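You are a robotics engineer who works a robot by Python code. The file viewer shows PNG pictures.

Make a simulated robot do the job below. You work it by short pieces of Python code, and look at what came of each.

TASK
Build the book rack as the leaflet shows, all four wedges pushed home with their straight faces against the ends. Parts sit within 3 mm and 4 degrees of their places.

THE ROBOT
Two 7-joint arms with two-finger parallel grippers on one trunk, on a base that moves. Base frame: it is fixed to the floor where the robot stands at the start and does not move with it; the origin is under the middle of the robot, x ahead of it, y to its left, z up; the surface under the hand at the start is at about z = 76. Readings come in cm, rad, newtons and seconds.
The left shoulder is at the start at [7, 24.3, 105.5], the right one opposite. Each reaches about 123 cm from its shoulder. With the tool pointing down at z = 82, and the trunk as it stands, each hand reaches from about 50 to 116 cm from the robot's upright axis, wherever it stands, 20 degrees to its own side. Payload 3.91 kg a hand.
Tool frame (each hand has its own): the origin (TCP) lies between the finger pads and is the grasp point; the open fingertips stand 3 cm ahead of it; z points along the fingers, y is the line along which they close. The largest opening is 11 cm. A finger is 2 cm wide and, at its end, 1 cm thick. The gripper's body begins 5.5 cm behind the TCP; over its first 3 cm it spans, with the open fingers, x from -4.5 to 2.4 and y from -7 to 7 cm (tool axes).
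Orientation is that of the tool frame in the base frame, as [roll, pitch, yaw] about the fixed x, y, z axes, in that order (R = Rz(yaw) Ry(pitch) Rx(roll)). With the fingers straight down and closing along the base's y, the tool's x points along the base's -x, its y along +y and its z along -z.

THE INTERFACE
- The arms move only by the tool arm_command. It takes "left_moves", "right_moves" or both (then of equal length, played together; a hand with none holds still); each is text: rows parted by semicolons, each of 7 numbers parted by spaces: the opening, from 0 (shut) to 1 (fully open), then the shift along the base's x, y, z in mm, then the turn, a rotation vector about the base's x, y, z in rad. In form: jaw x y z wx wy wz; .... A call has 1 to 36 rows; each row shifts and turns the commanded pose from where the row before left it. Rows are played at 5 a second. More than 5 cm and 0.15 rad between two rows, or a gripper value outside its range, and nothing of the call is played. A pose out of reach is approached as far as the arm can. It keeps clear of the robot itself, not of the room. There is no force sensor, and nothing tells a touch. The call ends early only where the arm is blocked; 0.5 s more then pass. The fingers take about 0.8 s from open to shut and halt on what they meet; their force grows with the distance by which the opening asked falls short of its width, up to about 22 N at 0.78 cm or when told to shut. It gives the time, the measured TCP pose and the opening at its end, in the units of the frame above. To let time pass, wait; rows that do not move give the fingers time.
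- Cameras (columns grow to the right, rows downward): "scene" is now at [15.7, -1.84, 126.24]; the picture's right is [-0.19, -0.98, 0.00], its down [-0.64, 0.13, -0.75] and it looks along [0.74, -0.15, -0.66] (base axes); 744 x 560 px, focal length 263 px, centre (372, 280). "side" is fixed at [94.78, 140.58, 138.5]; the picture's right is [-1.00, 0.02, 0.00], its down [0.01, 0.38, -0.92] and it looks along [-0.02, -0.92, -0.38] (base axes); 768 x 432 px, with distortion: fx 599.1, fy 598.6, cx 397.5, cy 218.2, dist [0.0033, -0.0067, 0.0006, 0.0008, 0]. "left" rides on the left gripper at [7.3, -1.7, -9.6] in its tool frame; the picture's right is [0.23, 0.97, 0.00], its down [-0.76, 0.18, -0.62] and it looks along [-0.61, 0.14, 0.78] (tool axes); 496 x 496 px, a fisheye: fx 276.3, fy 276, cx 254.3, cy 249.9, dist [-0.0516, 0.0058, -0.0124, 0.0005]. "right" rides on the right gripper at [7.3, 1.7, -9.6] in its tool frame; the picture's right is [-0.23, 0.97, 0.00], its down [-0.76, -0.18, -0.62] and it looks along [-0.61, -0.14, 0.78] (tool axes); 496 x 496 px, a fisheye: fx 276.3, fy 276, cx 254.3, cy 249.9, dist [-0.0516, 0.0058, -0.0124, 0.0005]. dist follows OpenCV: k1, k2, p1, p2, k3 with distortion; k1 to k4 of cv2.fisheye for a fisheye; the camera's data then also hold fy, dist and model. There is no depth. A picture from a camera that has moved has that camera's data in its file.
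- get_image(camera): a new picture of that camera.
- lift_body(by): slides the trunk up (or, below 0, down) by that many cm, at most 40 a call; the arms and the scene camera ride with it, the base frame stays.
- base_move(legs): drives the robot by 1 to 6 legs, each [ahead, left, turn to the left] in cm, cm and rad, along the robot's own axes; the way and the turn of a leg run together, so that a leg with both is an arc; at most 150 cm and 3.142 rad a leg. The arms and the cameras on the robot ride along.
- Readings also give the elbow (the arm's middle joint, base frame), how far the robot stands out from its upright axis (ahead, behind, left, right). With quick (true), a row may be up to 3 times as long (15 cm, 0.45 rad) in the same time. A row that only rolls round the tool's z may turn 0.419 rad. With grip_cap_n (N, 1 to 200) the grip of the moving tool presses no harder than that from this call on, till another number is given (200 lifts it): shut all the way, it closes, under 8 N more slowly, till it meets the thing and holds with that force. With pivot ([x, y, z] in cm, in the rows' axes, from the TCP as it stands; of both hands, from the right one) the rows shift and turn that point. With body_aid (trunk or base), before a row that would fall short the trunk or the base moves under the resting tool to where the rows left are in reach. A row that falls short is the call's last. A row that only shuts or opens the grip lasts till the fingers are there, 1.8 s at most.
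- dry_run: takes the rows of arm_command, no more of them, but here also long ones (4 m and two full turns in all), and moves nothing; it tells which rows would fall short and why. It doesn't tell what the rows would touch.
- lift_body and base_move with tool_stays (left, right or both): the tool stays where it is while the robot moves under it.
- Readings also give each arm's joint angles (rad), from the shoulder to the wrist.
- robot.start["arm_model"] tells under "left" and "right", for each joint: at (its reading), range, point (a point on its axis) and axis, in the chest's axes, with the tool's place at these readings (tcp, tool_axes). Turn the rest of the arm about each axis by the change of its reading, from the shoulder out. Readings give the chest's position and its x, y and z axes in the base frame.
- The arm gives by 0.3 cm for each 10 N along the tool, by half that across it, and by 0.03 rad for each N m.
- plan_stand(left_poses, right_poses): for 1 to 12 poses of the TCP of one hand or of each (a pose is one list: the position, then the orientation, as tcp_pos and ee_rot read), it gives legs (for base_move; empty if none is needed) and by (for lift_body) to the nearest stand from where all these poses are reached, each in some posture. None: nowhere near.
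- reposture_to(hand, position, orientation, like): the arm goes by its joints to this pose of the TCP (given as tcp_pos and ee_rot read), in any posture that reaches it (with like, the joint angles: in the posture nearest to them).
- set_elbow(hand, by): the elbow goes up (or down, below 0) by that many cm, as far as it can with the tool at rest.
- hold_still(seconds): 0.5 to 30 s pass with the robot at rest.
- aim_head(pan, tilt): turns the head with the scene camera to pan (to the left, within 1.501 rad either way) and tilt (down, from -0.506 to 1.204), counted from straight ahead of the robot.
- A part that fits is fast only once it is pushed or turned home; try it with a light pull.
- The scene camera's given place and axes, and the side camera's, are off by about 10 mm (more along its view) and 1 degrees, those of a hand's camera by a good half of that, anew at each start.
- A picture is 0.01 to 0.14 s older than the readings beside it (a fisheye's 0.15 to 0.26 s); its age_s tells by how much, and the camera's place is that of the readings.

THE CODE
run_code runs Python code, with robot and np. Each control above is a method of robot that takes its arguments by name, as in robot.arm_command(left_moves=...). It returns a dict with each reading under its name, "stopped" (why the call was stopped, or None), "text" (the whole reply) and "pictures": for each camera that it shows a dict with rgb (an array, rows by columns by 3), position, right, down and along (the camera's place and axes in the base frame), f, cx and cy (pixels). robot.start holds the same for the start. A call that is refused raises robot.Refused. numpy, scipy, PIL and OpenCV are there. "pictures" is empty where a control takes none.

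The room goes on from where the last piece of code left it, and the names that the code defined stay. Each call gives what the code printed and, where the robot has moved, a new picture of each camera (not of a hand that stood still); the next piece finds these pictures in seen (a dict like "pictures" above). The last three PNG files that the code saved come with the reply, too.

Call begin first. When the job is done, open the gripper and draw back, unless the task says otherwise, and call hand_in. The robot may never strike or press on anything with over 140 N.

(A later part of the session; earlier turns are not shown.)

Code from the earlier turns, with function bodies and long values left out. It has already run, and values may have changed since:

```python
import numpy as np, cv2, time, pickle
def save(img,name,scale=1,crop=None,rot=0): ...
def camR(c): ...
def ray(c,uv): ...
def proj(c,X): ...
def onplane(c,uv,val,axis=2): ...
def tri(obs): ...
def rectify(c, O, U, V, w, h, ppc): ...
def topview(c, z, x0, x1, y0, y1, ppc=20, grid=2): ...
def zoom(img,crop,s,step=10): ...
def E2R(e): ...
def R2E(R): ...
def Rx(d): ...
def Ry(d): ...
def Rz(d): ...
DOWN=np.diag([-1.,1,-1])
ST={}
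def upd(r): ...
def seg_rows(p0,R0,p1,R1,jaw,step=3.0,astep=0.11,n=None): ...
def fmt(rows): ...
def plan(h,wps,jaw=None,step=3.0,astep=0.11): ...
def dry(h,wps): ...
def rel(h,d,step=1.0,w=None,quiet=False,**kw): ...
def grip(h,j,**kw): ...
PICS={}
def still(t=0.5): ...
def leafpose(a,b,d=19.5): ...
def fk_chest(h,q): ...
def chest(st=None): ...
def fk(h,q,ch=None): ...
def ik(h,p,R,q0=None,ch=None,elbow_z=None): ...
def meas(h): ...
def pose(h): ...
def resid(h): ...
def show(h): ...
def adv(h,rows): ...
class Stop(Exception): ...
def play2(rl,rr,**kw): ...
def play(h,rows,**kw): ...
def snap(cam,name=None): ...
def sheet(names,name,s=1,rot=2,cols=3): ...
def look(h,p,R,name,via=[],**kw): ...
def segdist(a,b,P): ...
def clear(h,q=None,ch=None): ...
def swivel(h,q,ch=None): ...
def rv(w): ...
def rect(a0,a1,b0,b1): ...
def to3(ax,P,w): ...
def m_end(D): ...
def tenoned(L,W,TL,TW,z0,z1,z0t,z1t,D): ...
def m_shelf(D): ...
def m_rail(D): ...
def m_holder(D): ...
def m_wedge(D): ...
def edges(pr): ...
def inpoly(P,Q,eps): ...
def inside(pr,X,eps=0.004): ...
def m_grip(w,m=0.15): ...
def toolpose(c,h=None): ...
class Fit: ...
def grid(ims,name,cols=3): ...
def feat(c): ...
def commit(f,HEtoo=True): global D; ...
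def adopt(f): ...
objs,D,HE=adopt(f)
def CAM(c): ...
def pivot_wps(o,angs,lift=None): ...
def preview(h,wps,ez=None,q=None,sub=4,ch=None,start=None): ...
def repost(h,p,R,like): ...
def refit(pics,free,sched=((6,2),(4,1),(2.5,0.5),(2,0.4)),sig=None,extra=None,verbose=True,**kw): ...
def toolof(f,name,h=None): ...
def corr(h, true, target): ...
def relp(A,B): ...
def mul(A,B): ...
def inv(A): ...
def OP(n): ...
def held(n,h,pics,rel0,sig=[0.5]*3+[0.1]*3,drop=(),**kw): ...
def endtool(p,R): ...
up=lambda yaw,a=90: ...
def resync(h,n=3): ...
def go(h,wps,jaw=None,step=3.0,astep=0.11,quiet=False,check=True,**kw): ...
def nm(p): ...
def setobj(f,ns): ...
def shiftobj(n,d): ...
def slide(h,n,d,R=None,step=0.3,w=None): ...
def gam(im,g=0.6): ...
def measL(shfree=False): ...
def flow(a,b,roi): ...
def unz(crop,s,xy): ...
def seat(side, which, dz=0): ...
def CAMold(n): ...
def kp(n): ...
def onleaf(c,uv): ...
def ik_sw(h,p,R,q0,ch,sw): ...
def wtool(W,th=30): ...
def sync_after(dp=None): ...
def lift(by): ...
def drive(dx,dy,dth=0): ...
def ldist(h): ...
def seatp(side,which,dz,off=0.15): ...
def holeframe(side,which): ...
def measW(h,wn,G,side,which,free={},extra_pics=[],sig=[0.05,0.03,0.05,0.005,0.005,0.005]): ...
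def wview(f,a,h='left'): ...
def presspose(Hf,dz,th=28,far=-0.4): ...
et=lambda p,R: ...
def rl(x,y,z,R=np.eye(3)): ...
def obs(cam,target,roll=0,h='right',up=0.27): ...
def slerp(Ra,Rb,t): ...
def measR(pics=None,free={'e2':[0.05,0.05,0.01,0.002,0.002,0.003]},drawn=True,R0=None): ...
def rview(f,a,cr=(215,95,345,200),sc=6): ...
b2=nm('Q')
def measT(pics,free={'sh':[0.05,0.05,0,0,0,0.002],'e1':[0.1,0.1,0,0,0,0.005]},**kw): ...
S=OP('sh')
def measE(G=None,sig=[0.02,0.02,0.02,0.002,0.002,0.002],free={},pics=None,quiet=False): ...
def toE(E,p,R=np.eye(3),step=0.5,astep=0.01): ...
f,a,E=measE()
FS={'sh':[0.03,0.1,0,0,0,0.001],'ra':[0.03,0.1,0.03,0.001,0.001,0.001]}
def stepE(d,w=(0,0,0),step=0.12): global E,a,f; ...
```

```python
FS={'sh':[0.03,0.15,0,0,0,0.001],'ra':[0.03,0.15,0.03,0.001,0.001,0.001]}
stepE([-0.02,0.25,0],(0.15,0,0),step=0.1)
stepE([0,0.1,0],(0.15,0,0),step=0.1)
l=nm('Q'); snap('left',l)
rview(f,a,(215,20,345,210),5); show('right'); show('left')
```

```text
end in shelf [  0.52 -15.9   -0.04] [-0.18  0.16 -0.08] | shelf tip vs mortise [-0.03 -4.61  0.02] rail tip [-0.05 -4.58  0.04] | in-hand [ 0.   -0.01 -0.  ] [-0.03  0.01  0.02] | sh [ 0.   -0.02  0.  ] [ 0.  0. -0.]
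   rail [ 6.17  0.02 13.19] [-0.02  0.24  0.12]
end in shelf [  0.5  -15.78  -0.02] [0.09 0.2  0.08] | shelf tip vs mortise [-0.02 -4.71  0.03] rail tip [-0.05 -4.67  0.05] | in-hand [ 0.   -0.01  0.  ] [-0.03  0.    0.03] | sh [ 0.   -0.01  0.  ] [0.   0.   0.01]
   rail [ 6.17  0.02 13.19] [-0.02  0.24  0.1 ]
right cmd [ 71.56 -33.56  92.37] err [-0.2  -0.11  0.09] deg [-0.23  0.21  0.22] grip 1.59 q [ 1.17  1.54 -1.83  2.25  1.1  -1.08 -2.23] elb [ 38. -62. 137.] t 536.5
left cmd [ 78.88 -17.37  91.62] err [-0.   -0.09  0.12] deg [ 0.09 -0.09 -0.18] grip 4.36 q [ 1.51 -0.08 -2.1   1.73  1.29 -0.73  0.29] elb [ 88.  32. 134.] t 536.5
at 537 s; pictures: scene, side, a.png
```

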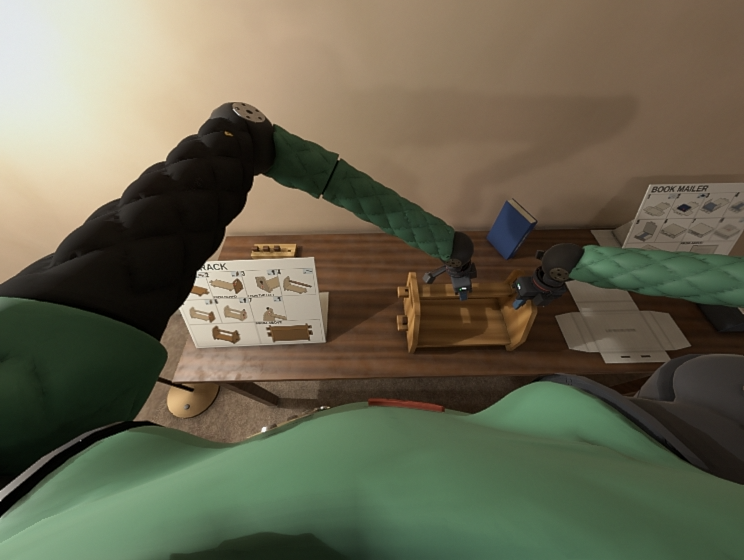

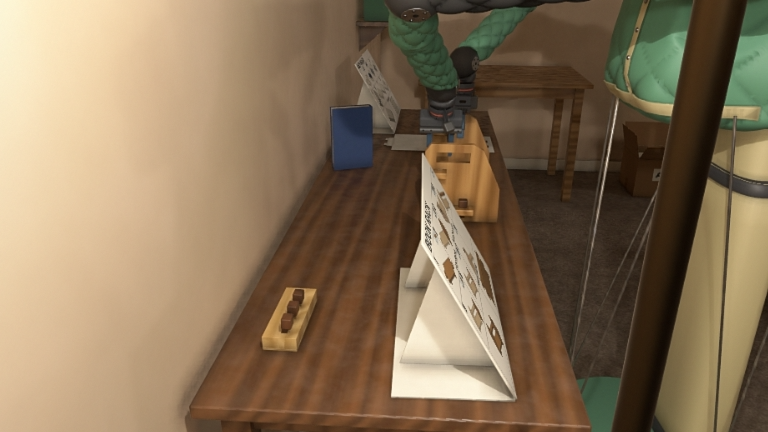

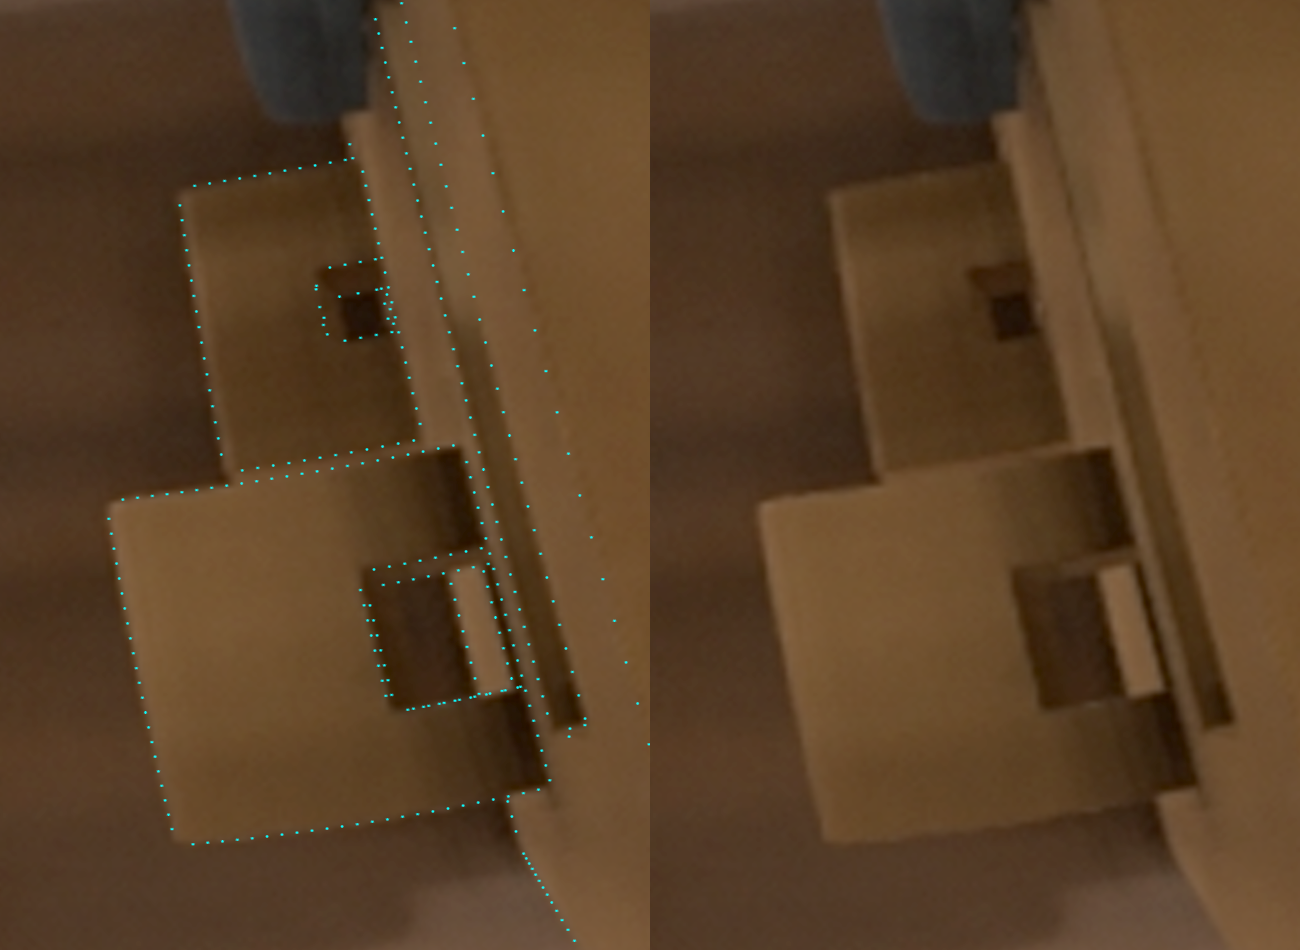

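```python
stepE([0,0.1,0],(0.25,0,0),step=0.1)
l2=nm('Q'); snap('left',l2); print(flow(l,l2,(104,170,135,215)),flow(l,l2,(395,255,440,290)))
stepE([0,0.08,0],(0.2,0,0),step=0.1)
l2=nm('Q'); snap('left',l2); print(flow(l,l2,(104,170,135,215)),flow(l,l2,(395,255,440,290)))
rview(f,a,(215,20,345,210),5); show('right'); show('left')
```

```text
end in shelf [  0.44 -15.69  -0.02] [ 0.22  0.24 -0.01] | shelf tip vs mortise [ 0.05 -4.79  0.03] rail tip [ 0.   -4.71  0.06] | in-hand [ 0.   -0.01  0.  ] [-0.03  0.    0.04] | sh [ 0.01 -0.01  0.  ] [0. 0. 0.]
   rail [ 6.16  0.03 13.19] [-0.03  0.24  0.1 ]
(array([-0.19, -0.7 ]), 0.999) (array([ 0.13, -0.07]), 0.999)
end in shelf [  0.42 -15.71  -0.03] [0.01 0.28 0.01] | shelf tip vs mortise [ 0.06 -4.79  0.03] rail tip [ 0.01 -4.75  0.06] | in-hand [ 0.   -0.01  0.  ] [-0.04  0.    0.04] | sh [ 0.01 -0.02  0.  ] [0. 0. 0.]
   rail [ 6.16  0.02 13.19] [-0.03  0.24  0.11]
(array([-0.17, -0.8 ]), 0.998) (array([ 0.2 , -0.18]), 0.999)
right cmd [ 71.58 -33.38  92.37] err [-0.29 -0.17 -0.01] deg [-0.9   0.27 -0.01] grip 1.58 q [ 1.17  1.54 -1.83  2.26  1.09 -1.08 -2.22] elb [ 39. -63. 137.] t 539.0
left cmd [ 78.88 -17.37  91.62] err [ 0.01 -0.09  0.14] deg [ 0.1   0.07 -0.01] grip 4.36 q [ 1.51 -0.08 -2.1   1.73  1.29 -0.73  0.29] elb [ 88.  32. 135.] t 539.0
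at 539 s; pictures: scene, side, a.png
```

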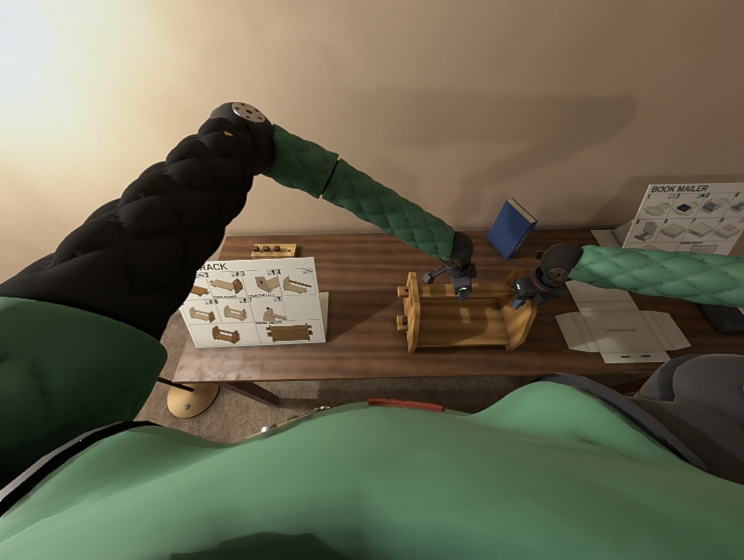

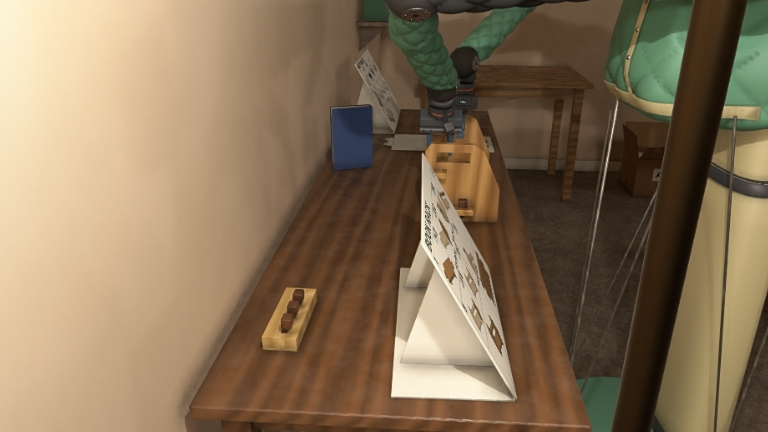

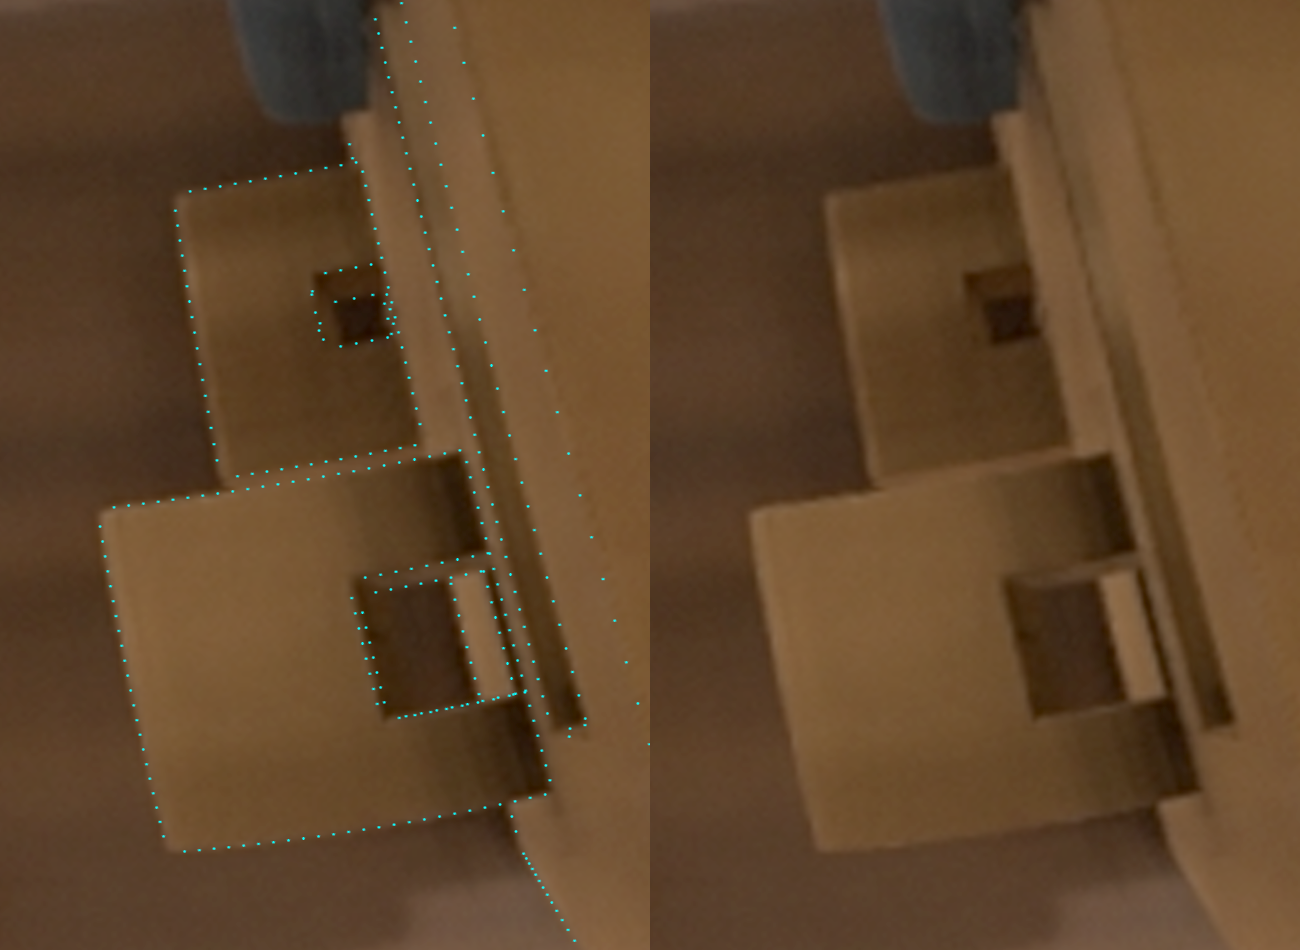

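```python
rel('right',S[1]@[0.06,-0.08,0.02],step=0.1,w=rv(S[1]@np.radians([-0.45,0,0])),quiet=True); f,a,E=measE(free=FS); show('right')
grip('right',2.4/11); grip('right',4.5/11)
objs['e1']['p'],objs['e1']['R']=E
still(0.6); c1=nm('Q'); snap('right',c1)
rel('right',[0,0,4],step=1.0,quiet=True); rel('right',S[1]@[0,-3,7],step=1.5); still(0.6); c2=nm('Q'); snap('right',c2)
ALL={'sh':[0.1,0.1,0,0,0,0.003],'ra':[0.1,0.1,0.05,0.003,0.003,0.003],'e1':[0.1,0.1,0.02,0.005,0.003,0.005],'e2':[0.1,0.1,0.02,0.005,0.003,0.005]}
def report(f):
    Sh=f.opose('sh',f.x); print('shelf',Sh[0].round(2),'yaw %.2f'%np.degrees(R2E(Sh[1])[2]))
    for n in('e2','e1','ra'): print(' ',n,*[v.round(2) for v in relp(Sh,f.opose(n,f.x))])
f=refit([c1,c2],ALL,sp=0.2,sr=0.2); report(f)
grid([gam(f.draw(c2,2,None,2),0.7),gam(np.rot90(zoom(PICS[c2]['rgb'],(0,0,496,496),2,0),2),0.7)],'a.png',2)
```

```text
end in shelf [  0.42 -15.71  -0.01] [-0.03  0.24  0.02] | shelf tip vs mortise [ 0.06 -4.8   0.01] rail tip [ 0.02 -4.76  0.04] | in-hand [ 0.   -0.01  0.  ] [-0.04 -0.    0.04] | sh [ 0.01 -0.02  0.  ] [0. 0. 0.]
right cmd [ 71.63 -33.46  92.39] err [-0.34 -0.09 -0.03] deg [-0.46  0.23 -0.01] grip 1.58 q [ 1.17  1.54 -1.83  2.26  1.09 -1.08 -2.22] elb [ 39. -63. 137.] t 540.0
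right cmd [ 71.63 -33.46  92.39] err [-0.21  0.21  0.29] deg [0.11 0.13 0.11] grip 2.38 q [ 1.17  1.54 -1.82  2.25  1.1  -1.08 -2.23] elb [ 39. -63. 137.] t 540.8
right cmd [ 71.63 -33.46  92.39] err [-0.21  0.19  0.32] deg [ 0.17  0.12 -0.01] grip 4.51 q [ 1.17  1.54 -1.82  2.25  1.11 -1.08 -2.23] elb [ 39. -63. 137.] t 541.6
right cmd [ 71.38 -36.45 103.39] err [-0.3   0.07  0.1 ] deg [ 0.17  0.12 -0.01] grip 4.51 q [ 1.24  1.69 -1.67  2.33  1.29 -1.23 -2.37] elb [ 32. -63. 140.] t 545.5
fit: n=759 med=0.20 px
shelf [ 72.71 -17.76  75.98] yaw -4.79
  e2 [ 0.43 15.91  0.02] [-0.17  0.1  -0.01]
  e1 [  0.39 -15.7   -0.01] [-0.01  0.21  0.08]
  ra [ 6.13  0.05 13.19] [-0.06  0.23  0.14]
at 546 s; pictures: scene, right, side, a.png
```

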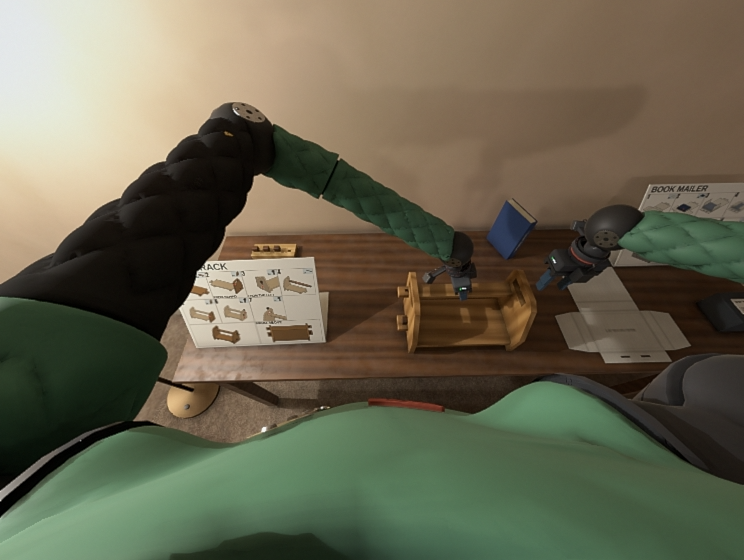

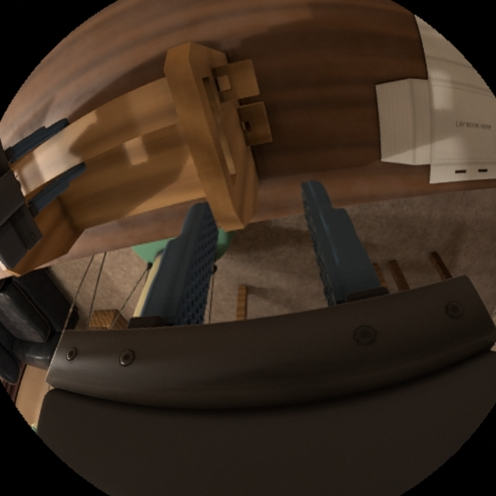

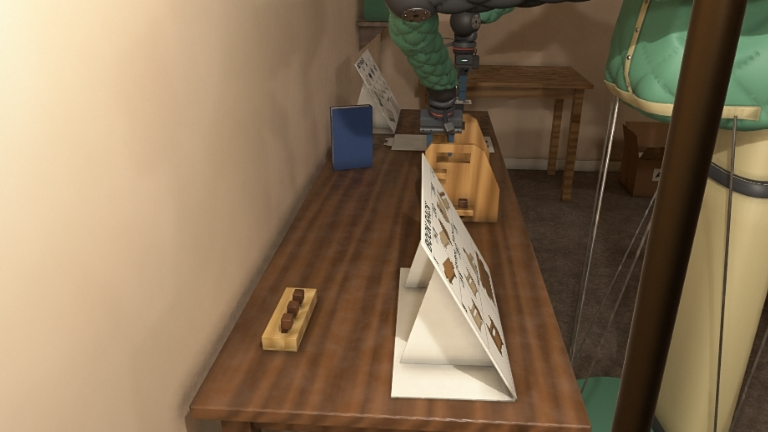

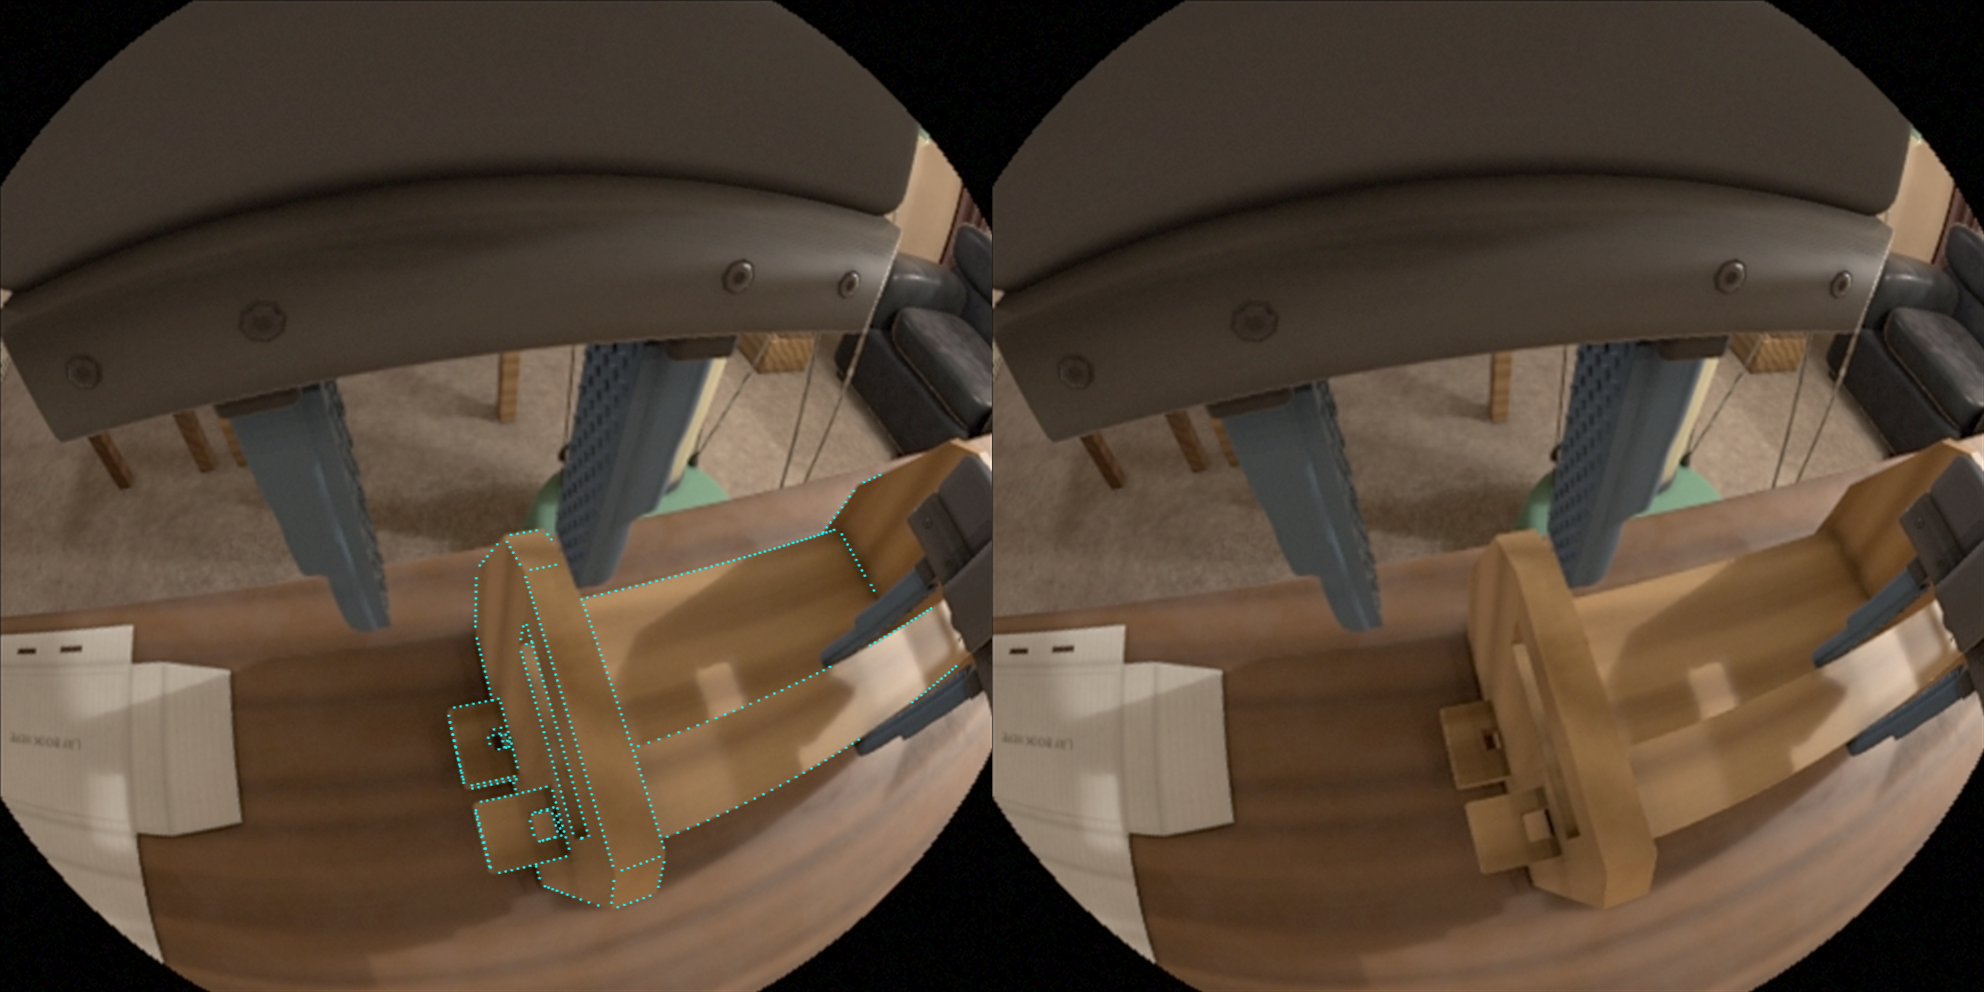

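```python
setobj(f,['sh','e1','e2','ra']); S=OP('sh')
grip('left',5.0/11); grip('left',6.5/11)
p,R=pose('left'); rel('left',-R[:,2]*4+[0,-1,0],step=1.0,quiet=True); rel('left',[0,-2,12],step=2.0)
still(0.6); c3=nm('Q'); snap('right',c3); c4=nm('Q'); snap('left',c4)
f=refit([c3,c4],ALL,sp=0.2,sr=0.2); report(f)
print(ST['robot x, y, heading'],ST['chest position'])
for n in('w1','w2','w3'): print(n,wtool(OP(n),27))
print([ (n,seatp('R',n,0)) for n in('sh','ra')])
```

```text
left cmd [ 78.88 -17.37  91.62] err [ 0.09 -0.04  0.1 ] deg [ 0.1   0.07 -0.12] grip 4.96 q [ 1.51 -0.08 -2.09  1.73  1.3  -0.73  0.28] elb [ 88.  32. 135.] t 546.6
left cmd [ 78.88 -17.37  91.62] err [ 0.04 -0.1   0.03] deg [0.27 0.   0.01] grip 6.45 q [ 1.5  -0.08 -2.09  1.73  1.3  -0.73  0.28] elb [ 88.  32. 135.] t 547.2
left cmd [ 79.01 -19.01 107.38] err [ 0.04 -0.18  0.12] deg [0.27 0.   0.01] grip 6.45 q [ 1.68 -0.05 -1.94  1.83  1.5  -0.84  0.25] elb [ 88.  34. 145.] t 550.8
fit: n=582 med=0.14 px
shelf [ 72.68 -17.81  75.98] yaw -4.78
  e2 [ 0.45 15.99  0.02] [-0.16  0.09 -0.06]
  e1 [  0.43 -15.65  -0.01] [0.06 0.16 0.08]
  ra [ 6.18  0.11 13.18] [-0.04  0.23  0.1 ]
[27.92, 15.76, -0.004] [28.55, 14.84, 139.95]
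w1 (array([108.557,  44.206,  82.744]), array([[-0.877,  0.094,  0.471],
       [ 0.081,  0.996, -0.048],
       [-0.474, -0.004, -0.881]]))
w2 (array([108.999,  48.384,  82.716]), array([[-0.876,  0.1  ,  0.471],
       [ 0.085,  0.995, -0.053],
       [-0.474, -0.006, -0.88 ]]))
w3 (array([109.46 ,  52.6  ,  82.681]), array([[-0.877,  0.104,  0.469],
       [ 0.088,  0.995, -0.056],
       [-0.473, -0.008, -0.881]]))
[('sh', (array([ 71.309, -34.454,  82.283]), array([[ 0.084, -0.997,  0.   ],
       [ 0.997,  0.084,  0.   ],
       [ 0.   ,  0.   ,  1.   ]]))), ('ra', (array([ 77.487, -34.972,  91.883]), array([[ 0.084, -0.997,  0.   ],
       [ 0.997,  0.084,  0.   ],
       [ 0.   ,  0.   ,  1.   ]])))]
at 551 s; pictures: scene, left, side
```

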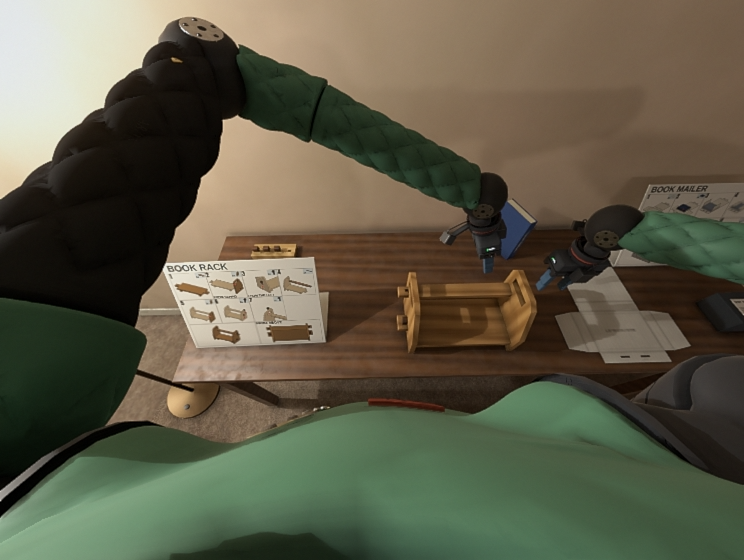

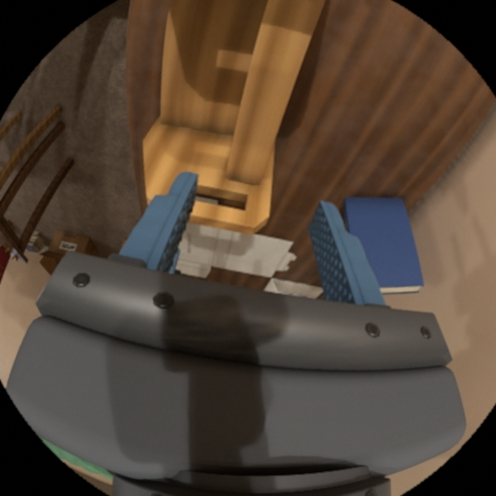

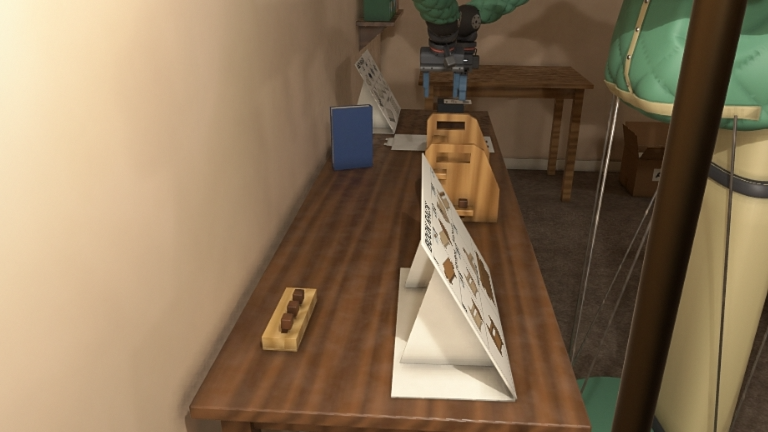

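```python
setobj(f,['sh','e1','e2','ra']); S=OP('sh')
p,R=pose('left'); print(R2E(R))
PL1=(np.array([80,10,115.]),Rz(-60)@DOWN); PL2=(np.array([68,62,116.]),Rz(-15)@DOWN)
preview('left',[PL1,PL2],start=(p,R)); dry('left',[PL1,PL2])
p,R=pose('right')
def hd(h,th): return Rz(h)@Ry(-th)@DOWN
Tw=wtool(OP('w1'),27)
A1=(np.array([74,-42,108.]),hd(130,10)); A2=(np.array([80,-30,110.]),hd(85,20)); A3=(np.array([98,5,110.]),hd(30,25)); A4=(np.array([106,30,104.]),Tw[1]); A5=(Tw[0]+[0,0,10],Tw[1])
q=np.array(ST['right_joint angles'])
for ez in (140,133):
    print(ez); preview('right',[A1,A2,A3,A4,A5,Tw,wtool(OP('w2'),27)],start=(p,R),ez=ez)
print('seats')
for th in (27,45):
  for n in('sh','ra'):
    T=wtool(seatp('R',n,0),th); preview('right',[A1,T],start=(p,R),ez=135)
```

```text
[-3.135  0.35   1.491]
[ 80.  10. 115.] err 0.00 [ 1.67  0.44 -1.8   2.19  1.54 -1.36  0.7 ] elb [ 85.  59. 145.] wr [ 80.  10. 134.] leaf 27.9 11.4 book 56.4 46.0
[ 68.  62. 116.] err 1.06 [ 1.11  1.75 -1.3   2.48  1.48 -1.39  0.49] elb [ 30.  93. 144.] wr [ 68.  62. 135.] leaf 31.8 15.9 book 104.3 98.3
21 rows: left hand would fall short: row 16, 17, 18, 19, 20 (row 16: joint 4 at its end (1 is at the shoulder); short by 4.4 cm and 0.07 rad; another posture of the arm reaches the last pose; with body_aid the robot looks for a place from which the rows are in reach)
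140
[ 74. -42. 108.] err 0.00 [ 1.32  1.69 -1.62  2.15  1.6  -1.35 -1.83] elb [ 32. -64. 140.] wr [ 76. -45. 127.] leaf 67.4 60.5 book 29.2 16.3
[ 80. -30. 110.] err 0.00 [ 1.19  1.56 -1.45  2.2   1.69 -1.14 -0.91] elb [ 39. -63. 138.] wr [ 79. -36. 128.] leaf 60.0 47.2 book 28.6 13.7
[ 98.   5. 110.] err 0.00 [ 1.6   0.77 -1.88  2.09  1.09 -1.04  0.94] elb [ 76. -45. 140.] wr [ 91.   1. 127.] leaf 28.1 16.7 book 35.6 38.3
[106.  30. 104.] err 0.00 [ 1.6   0.15 -1.98  1.63  1.05 -1.22  1.75] elb [ 88. -14. 140.] wr [ 97.  31. 121.] leaf 14.9 10.4 book 43.5 61.5
[108.6  44.2  92.7] err 0.00 [ 1.62 -0.28 -2.34  1.19  1.34 -0.9   1.8 ] elb [ 86.   8. 140.] wr [100.  45. 109.] leaf 8.1 6.6 book 57.5 75.1
[108.6  44.2  82.7] err 0.01 [ 1.52 -0.4  -2.57  1.03  1.44 -0.75  1.83] elb [ 83.  13. 135.] wr [100.  45.  99.] leaf 4.2 5.4 book 58.6 75.1
[109.   48.4  82.7] err 0.02 [ 1.42 -0.4  -2.43  0.9   1.37 -0.85  1.72] elb [ 82.  14. 130.] wr [100.  49.  99.] leaf 3.7 5.6 book 56.7 79.3
133
[ 74. -42. 108.] err 0.00 [ 2.2   1.75 -2.41  2.15  1.53 -1.5  -1.83] elb [ 30. -63. 133.] wr [ 76. -45. 127.] leaf 67.4 60.5 book 29.2 16.3
[ 80. -30. 110.] err 0.01 [ 1.56  1.56 -1.82  2.2   1.69 -1.14 -0.91] elb [ 39. -63. 139.] wr [ 79. -36. 128.] leaf 60.0 47.2 book 28.6 13.7
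[ 98.   5. 110.] err 0.00 [ 1.41  0.8  -1.64  2.09  1.05 -1.17  0.86] elb [ 74. -46. 133.] wr [ 91.   1. 127.] leaf 28.1 16.7 book 32.1 38.3
[106.  30. 104.] err 0.00 [ 1.46  0.2  -1.8   1.63  0.94 -1.35  1.66] elb [ 88. -17. 133.] wr [ 97.  31. 121.] leaf 14.9 10.4 book 36.5 61.5
[108.6  44.2  92.7] err 0.00 [ 1.47 -0.17 -2.09  1.19  1.11 -1.09  1.72] elb [ 87.   3. 133.] wr [100.  45. 109.] leaf 8.1 6.6 book 49.0 75.1
[108.6  44.2  82.7] err 0.00 [ 1.48 -0.35 -2.48  1.03  1.35 -0.81  1.81] elb [ 84.  11. 133.] wr [100.  45.  99.] leaf 4.3 5.4 book 56.0 75.1
[109.   48.4  82.7] err 0.01 [ 1.42 -0.4  -2.43  0.9   1.37 -0.86  1.72] elb [ 82.  14. 130.] wr [100.  49.  99.] leaf 3.7 5.6 book 56.7 79.3
seats
[ 74. -42. 108.] err 0.00 [ 2.03  1.73 -2.26  2.15  1.55 -1.46 -1.83] elb [ 30. -63. 135.] wr [ 76. -45. 127.] leaf 67.4 60.5 book 29.2 16.3
[ 71.1 -36.9  83.6] err 0.00 [ 1.33  1.51 -2.19  1.96  1.8  -0.6  -1.38] elb [ 40. -63. 136.] wr [ 70. -45. 101.] leaf 65.2 54.3 book 18.9 16.7
[ 74. -42. 108.] err 0.00 [ 2.03  1.73 -2.26  2.15  1.55 -1.46 -1.83] elb [ 30. -63. 135.] wr [ 76. -45. 127.] leaf 67.4 60.5 book 29.2 16.3
[ 77.3 -37.4  93.2] err 0.00 [ 1.57  1.55 -2.19  1.98  1.83 -0.81 -1.31] elb [ 38. -63. 137.] wr [ 77. -46. 110.] leaf 65.2 54.3 book 16.7 10.9
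[ 74. -42. 108.] err 0.00 [ 2.03  1.73 -2.26  2.15  1.55 -1.46 -1.83] elb [ 30. -63. 135.] wr [ 76. -45. 127.] leaf 67.4 60.5 book 29.2 16.3
[ 71.  -37.5  82.8] err 0.00 [ 1.34  1.48 -2.27  1.82  2.54 -0.65 -2.07] elb [ 41. -63. 135.] wr [ 70. -51.  96.] leaf 70.4 54.1 book 19.4 17.0
[ 74. -42. 108.] err 0.00 [ 2.03  1.73 -2.26  2.15  1.55 -1.46 -1.83] elb [ 30. -63. 135.] wr [ 76. -45. 127.] leaf 67.4 60.5 book 29.2 16.3
[ 77.2 -38.   92.4] err 0.00 [ 1.43  1.54 -2.13  1.86  2.38 -0.8  -1.81] elb [ 39. -63. 137.] wr [ 76. -51. 106.] leaf 70.3 54.2 book 15.3 10.8
at 551 s; pictures: scene, side
```

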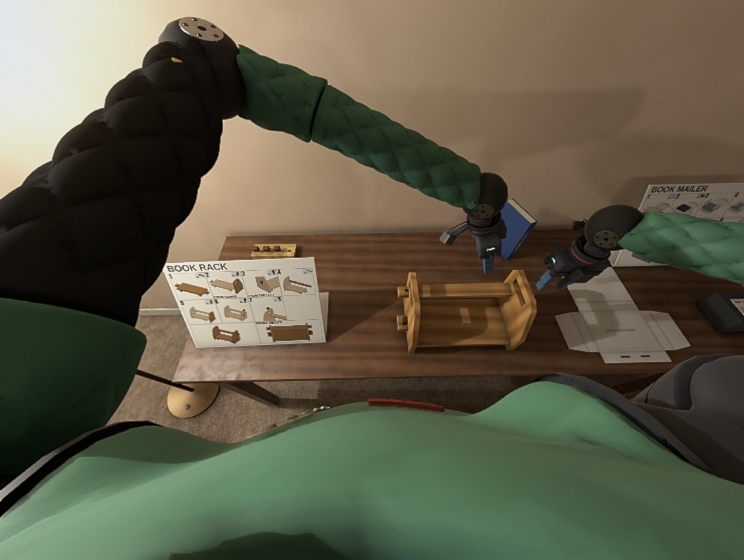

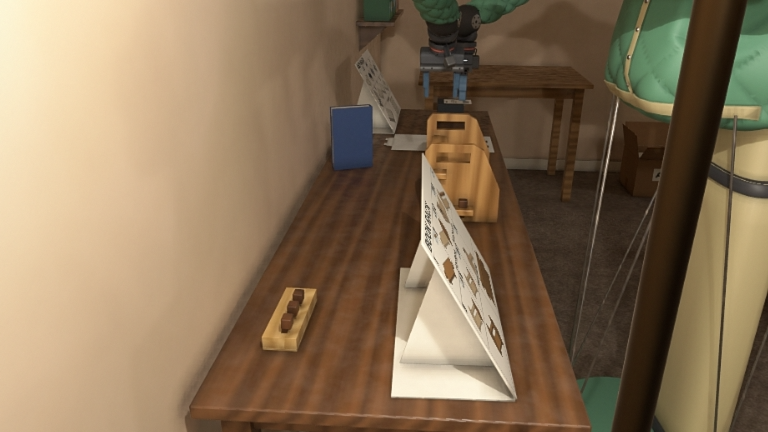

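```python
c=snap('scene'); print(c['along'],c['position'])
pan0=np.arctan2(c['along'][1],c['along'][0]); tilt0=-np.arcsin(c['along'][2]); print(pan0,tilt0)
upd(robot.aim_head(pan=1.0,tilt=0.15)); c=snap('scene','lamp'); print(c['along'],c['position']); save(c['rgb'],'a.png',scale=1.5)
upd(robot.aim_head(pan=float(pan0),tilt=float(tilt0)))
```

```text
[ 0.533 -0.051 -0.845] [ 41.44  13.84 158.11]
-0.09561595210459706 1.0060044227478362
[ 0.535  0.832 -0.15 ] [ 39.59  23.72 166.6 ]
at 555 s; pictures: scene, side, a.png
```

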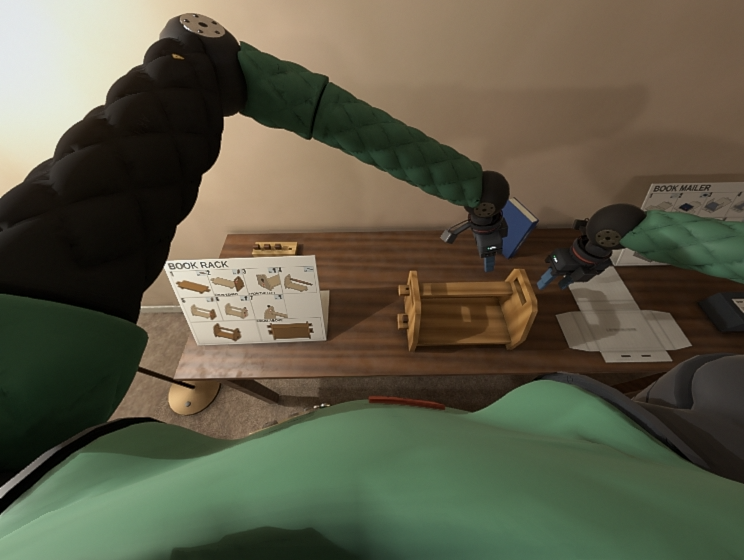

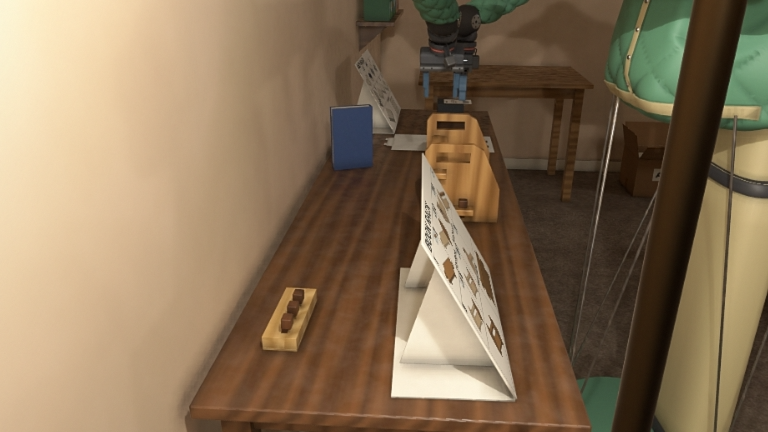

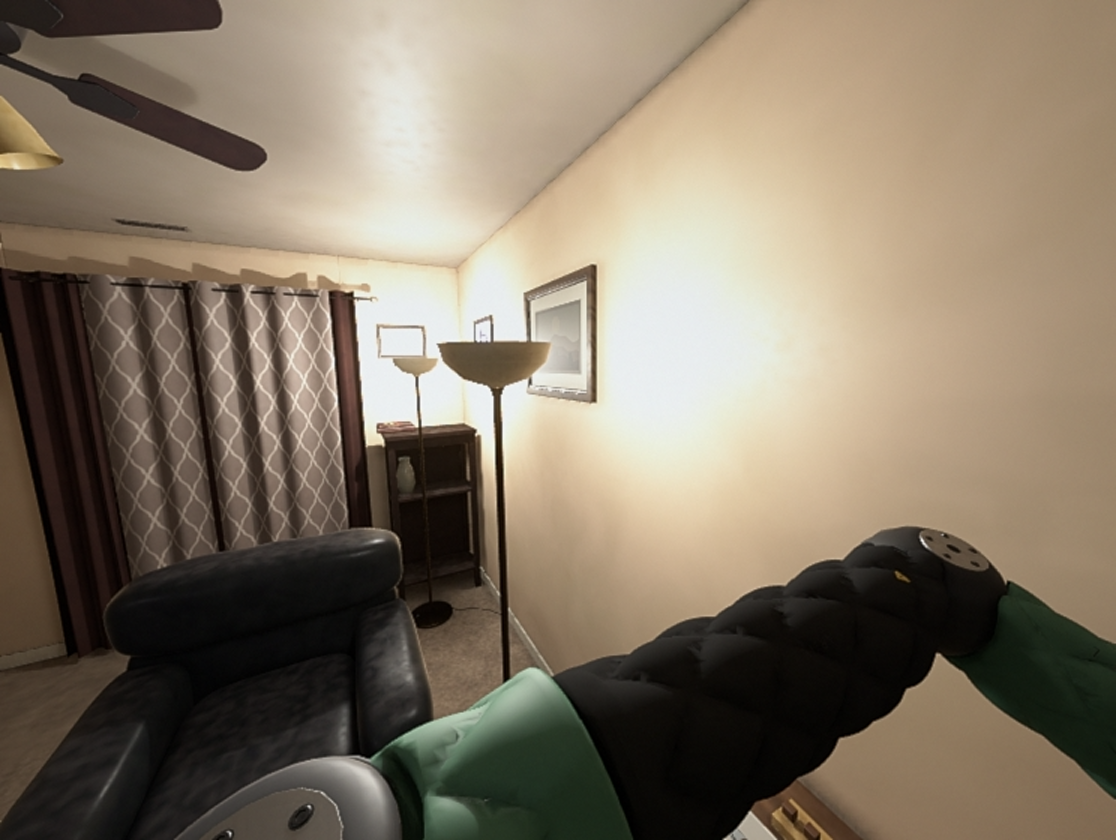

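```python
p,R=pose('left')
PL1=(np.array([84,8,115.]),Rz(-70)@DOWN); PL2=(np.array([89,35,116.]),Rz(-40)@DOWN); PL3=(np.array([83,62,114.]),Rz(-20)@DOWN)
preview('left',[PL1,PL2,PL3],start=(p,R),ez=142)
go('left',[PL1,PL2],step=3.0); go('left',[PL3],step=3.0)
```

```text
[ 84.   8. 115.] err 0.00 [ 1.61  0.42 -1.74  2.09  1.53 -1.41  0.46] elb [ 86.  57. 142.] wr [ 84.   8. 134.] leaf 27.4 12.2 book 54.1 43.1
[ 89.  35. 116.] err 0.00 [ 1.63  0.94 -1.76  2.18  1.53 -1.43  0.54] elb [ 69.  81. 142.] wr [ 89.  35. 135.] leaf 26.2 3.9 book 76.5 68.5
[ 83.  62. 114.] err 0.00 [ 1.9   1.46 -2.08  2.2   1.5  -1.4   0.39] elb [ 44.  92. 142.] wr [ 83.  62. 133.] leaf 24.5 3.0 book 101.0 95.2
left cmd [ 89.  35. 116.] err [ 0.08 -0.01  0.11] deg [-0.08  0.14 -0.03] grip 6.45 q [ 1.99  0.85 -2.16  2.2   1.65 -1.2   0.56] elb [ 70.  78. 153.] t 559.7
left cmd [ 83.  62. 114.] err [0.09 0.19 0.36] deg [ 0.16 -0.18 -0.09] grip 6.45 q [ 1.95  1.46 -2.11  2.22  1.5  -1.41  0.41] elb [ 44.  93. 141.] t 562.8
at 563 s; pictures: scene, left, side
```

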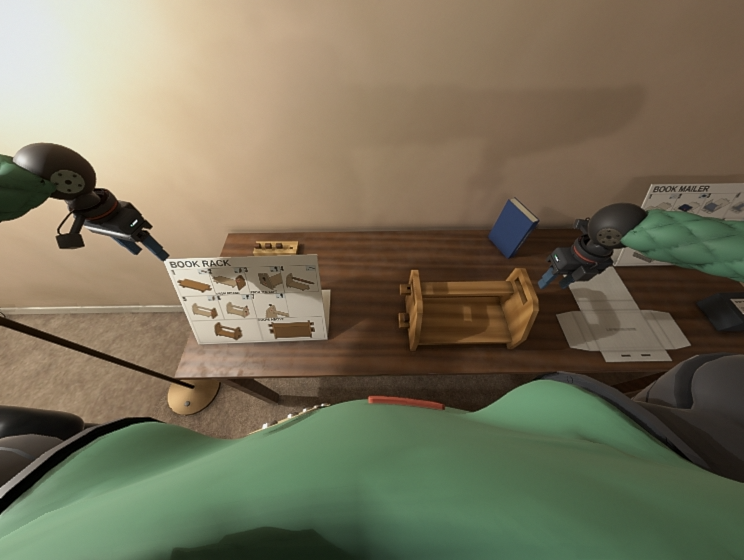

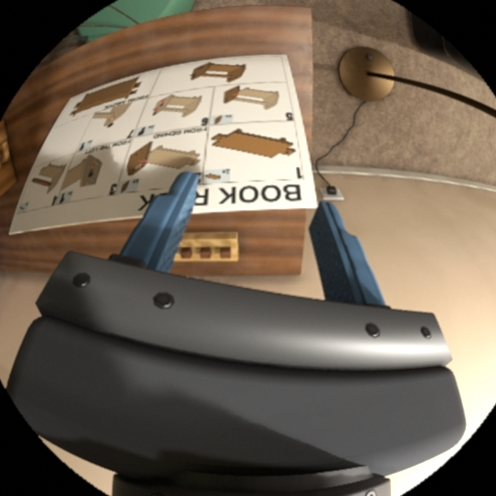

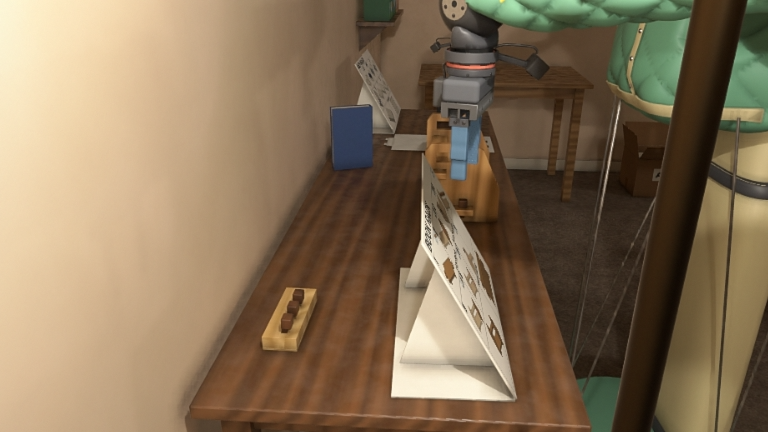

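```python
c=snap('side'); save(gam(zoom(c['rgb'],(415,40,565,190),6),0.7),'a.png')
sheet(['leaf1','leaf2','leaf3','leaf4','leaf5','leaf6'],'b.png',s=1.3,rot=2,cols=3)
save(gam(np.rot90(zoom(PICS[b2]['rgb'],(0,150,160,380),5,0),2),0.7),'c.png')
```

```text
at 563 s; pictures: a.png, b.png, c.png
```

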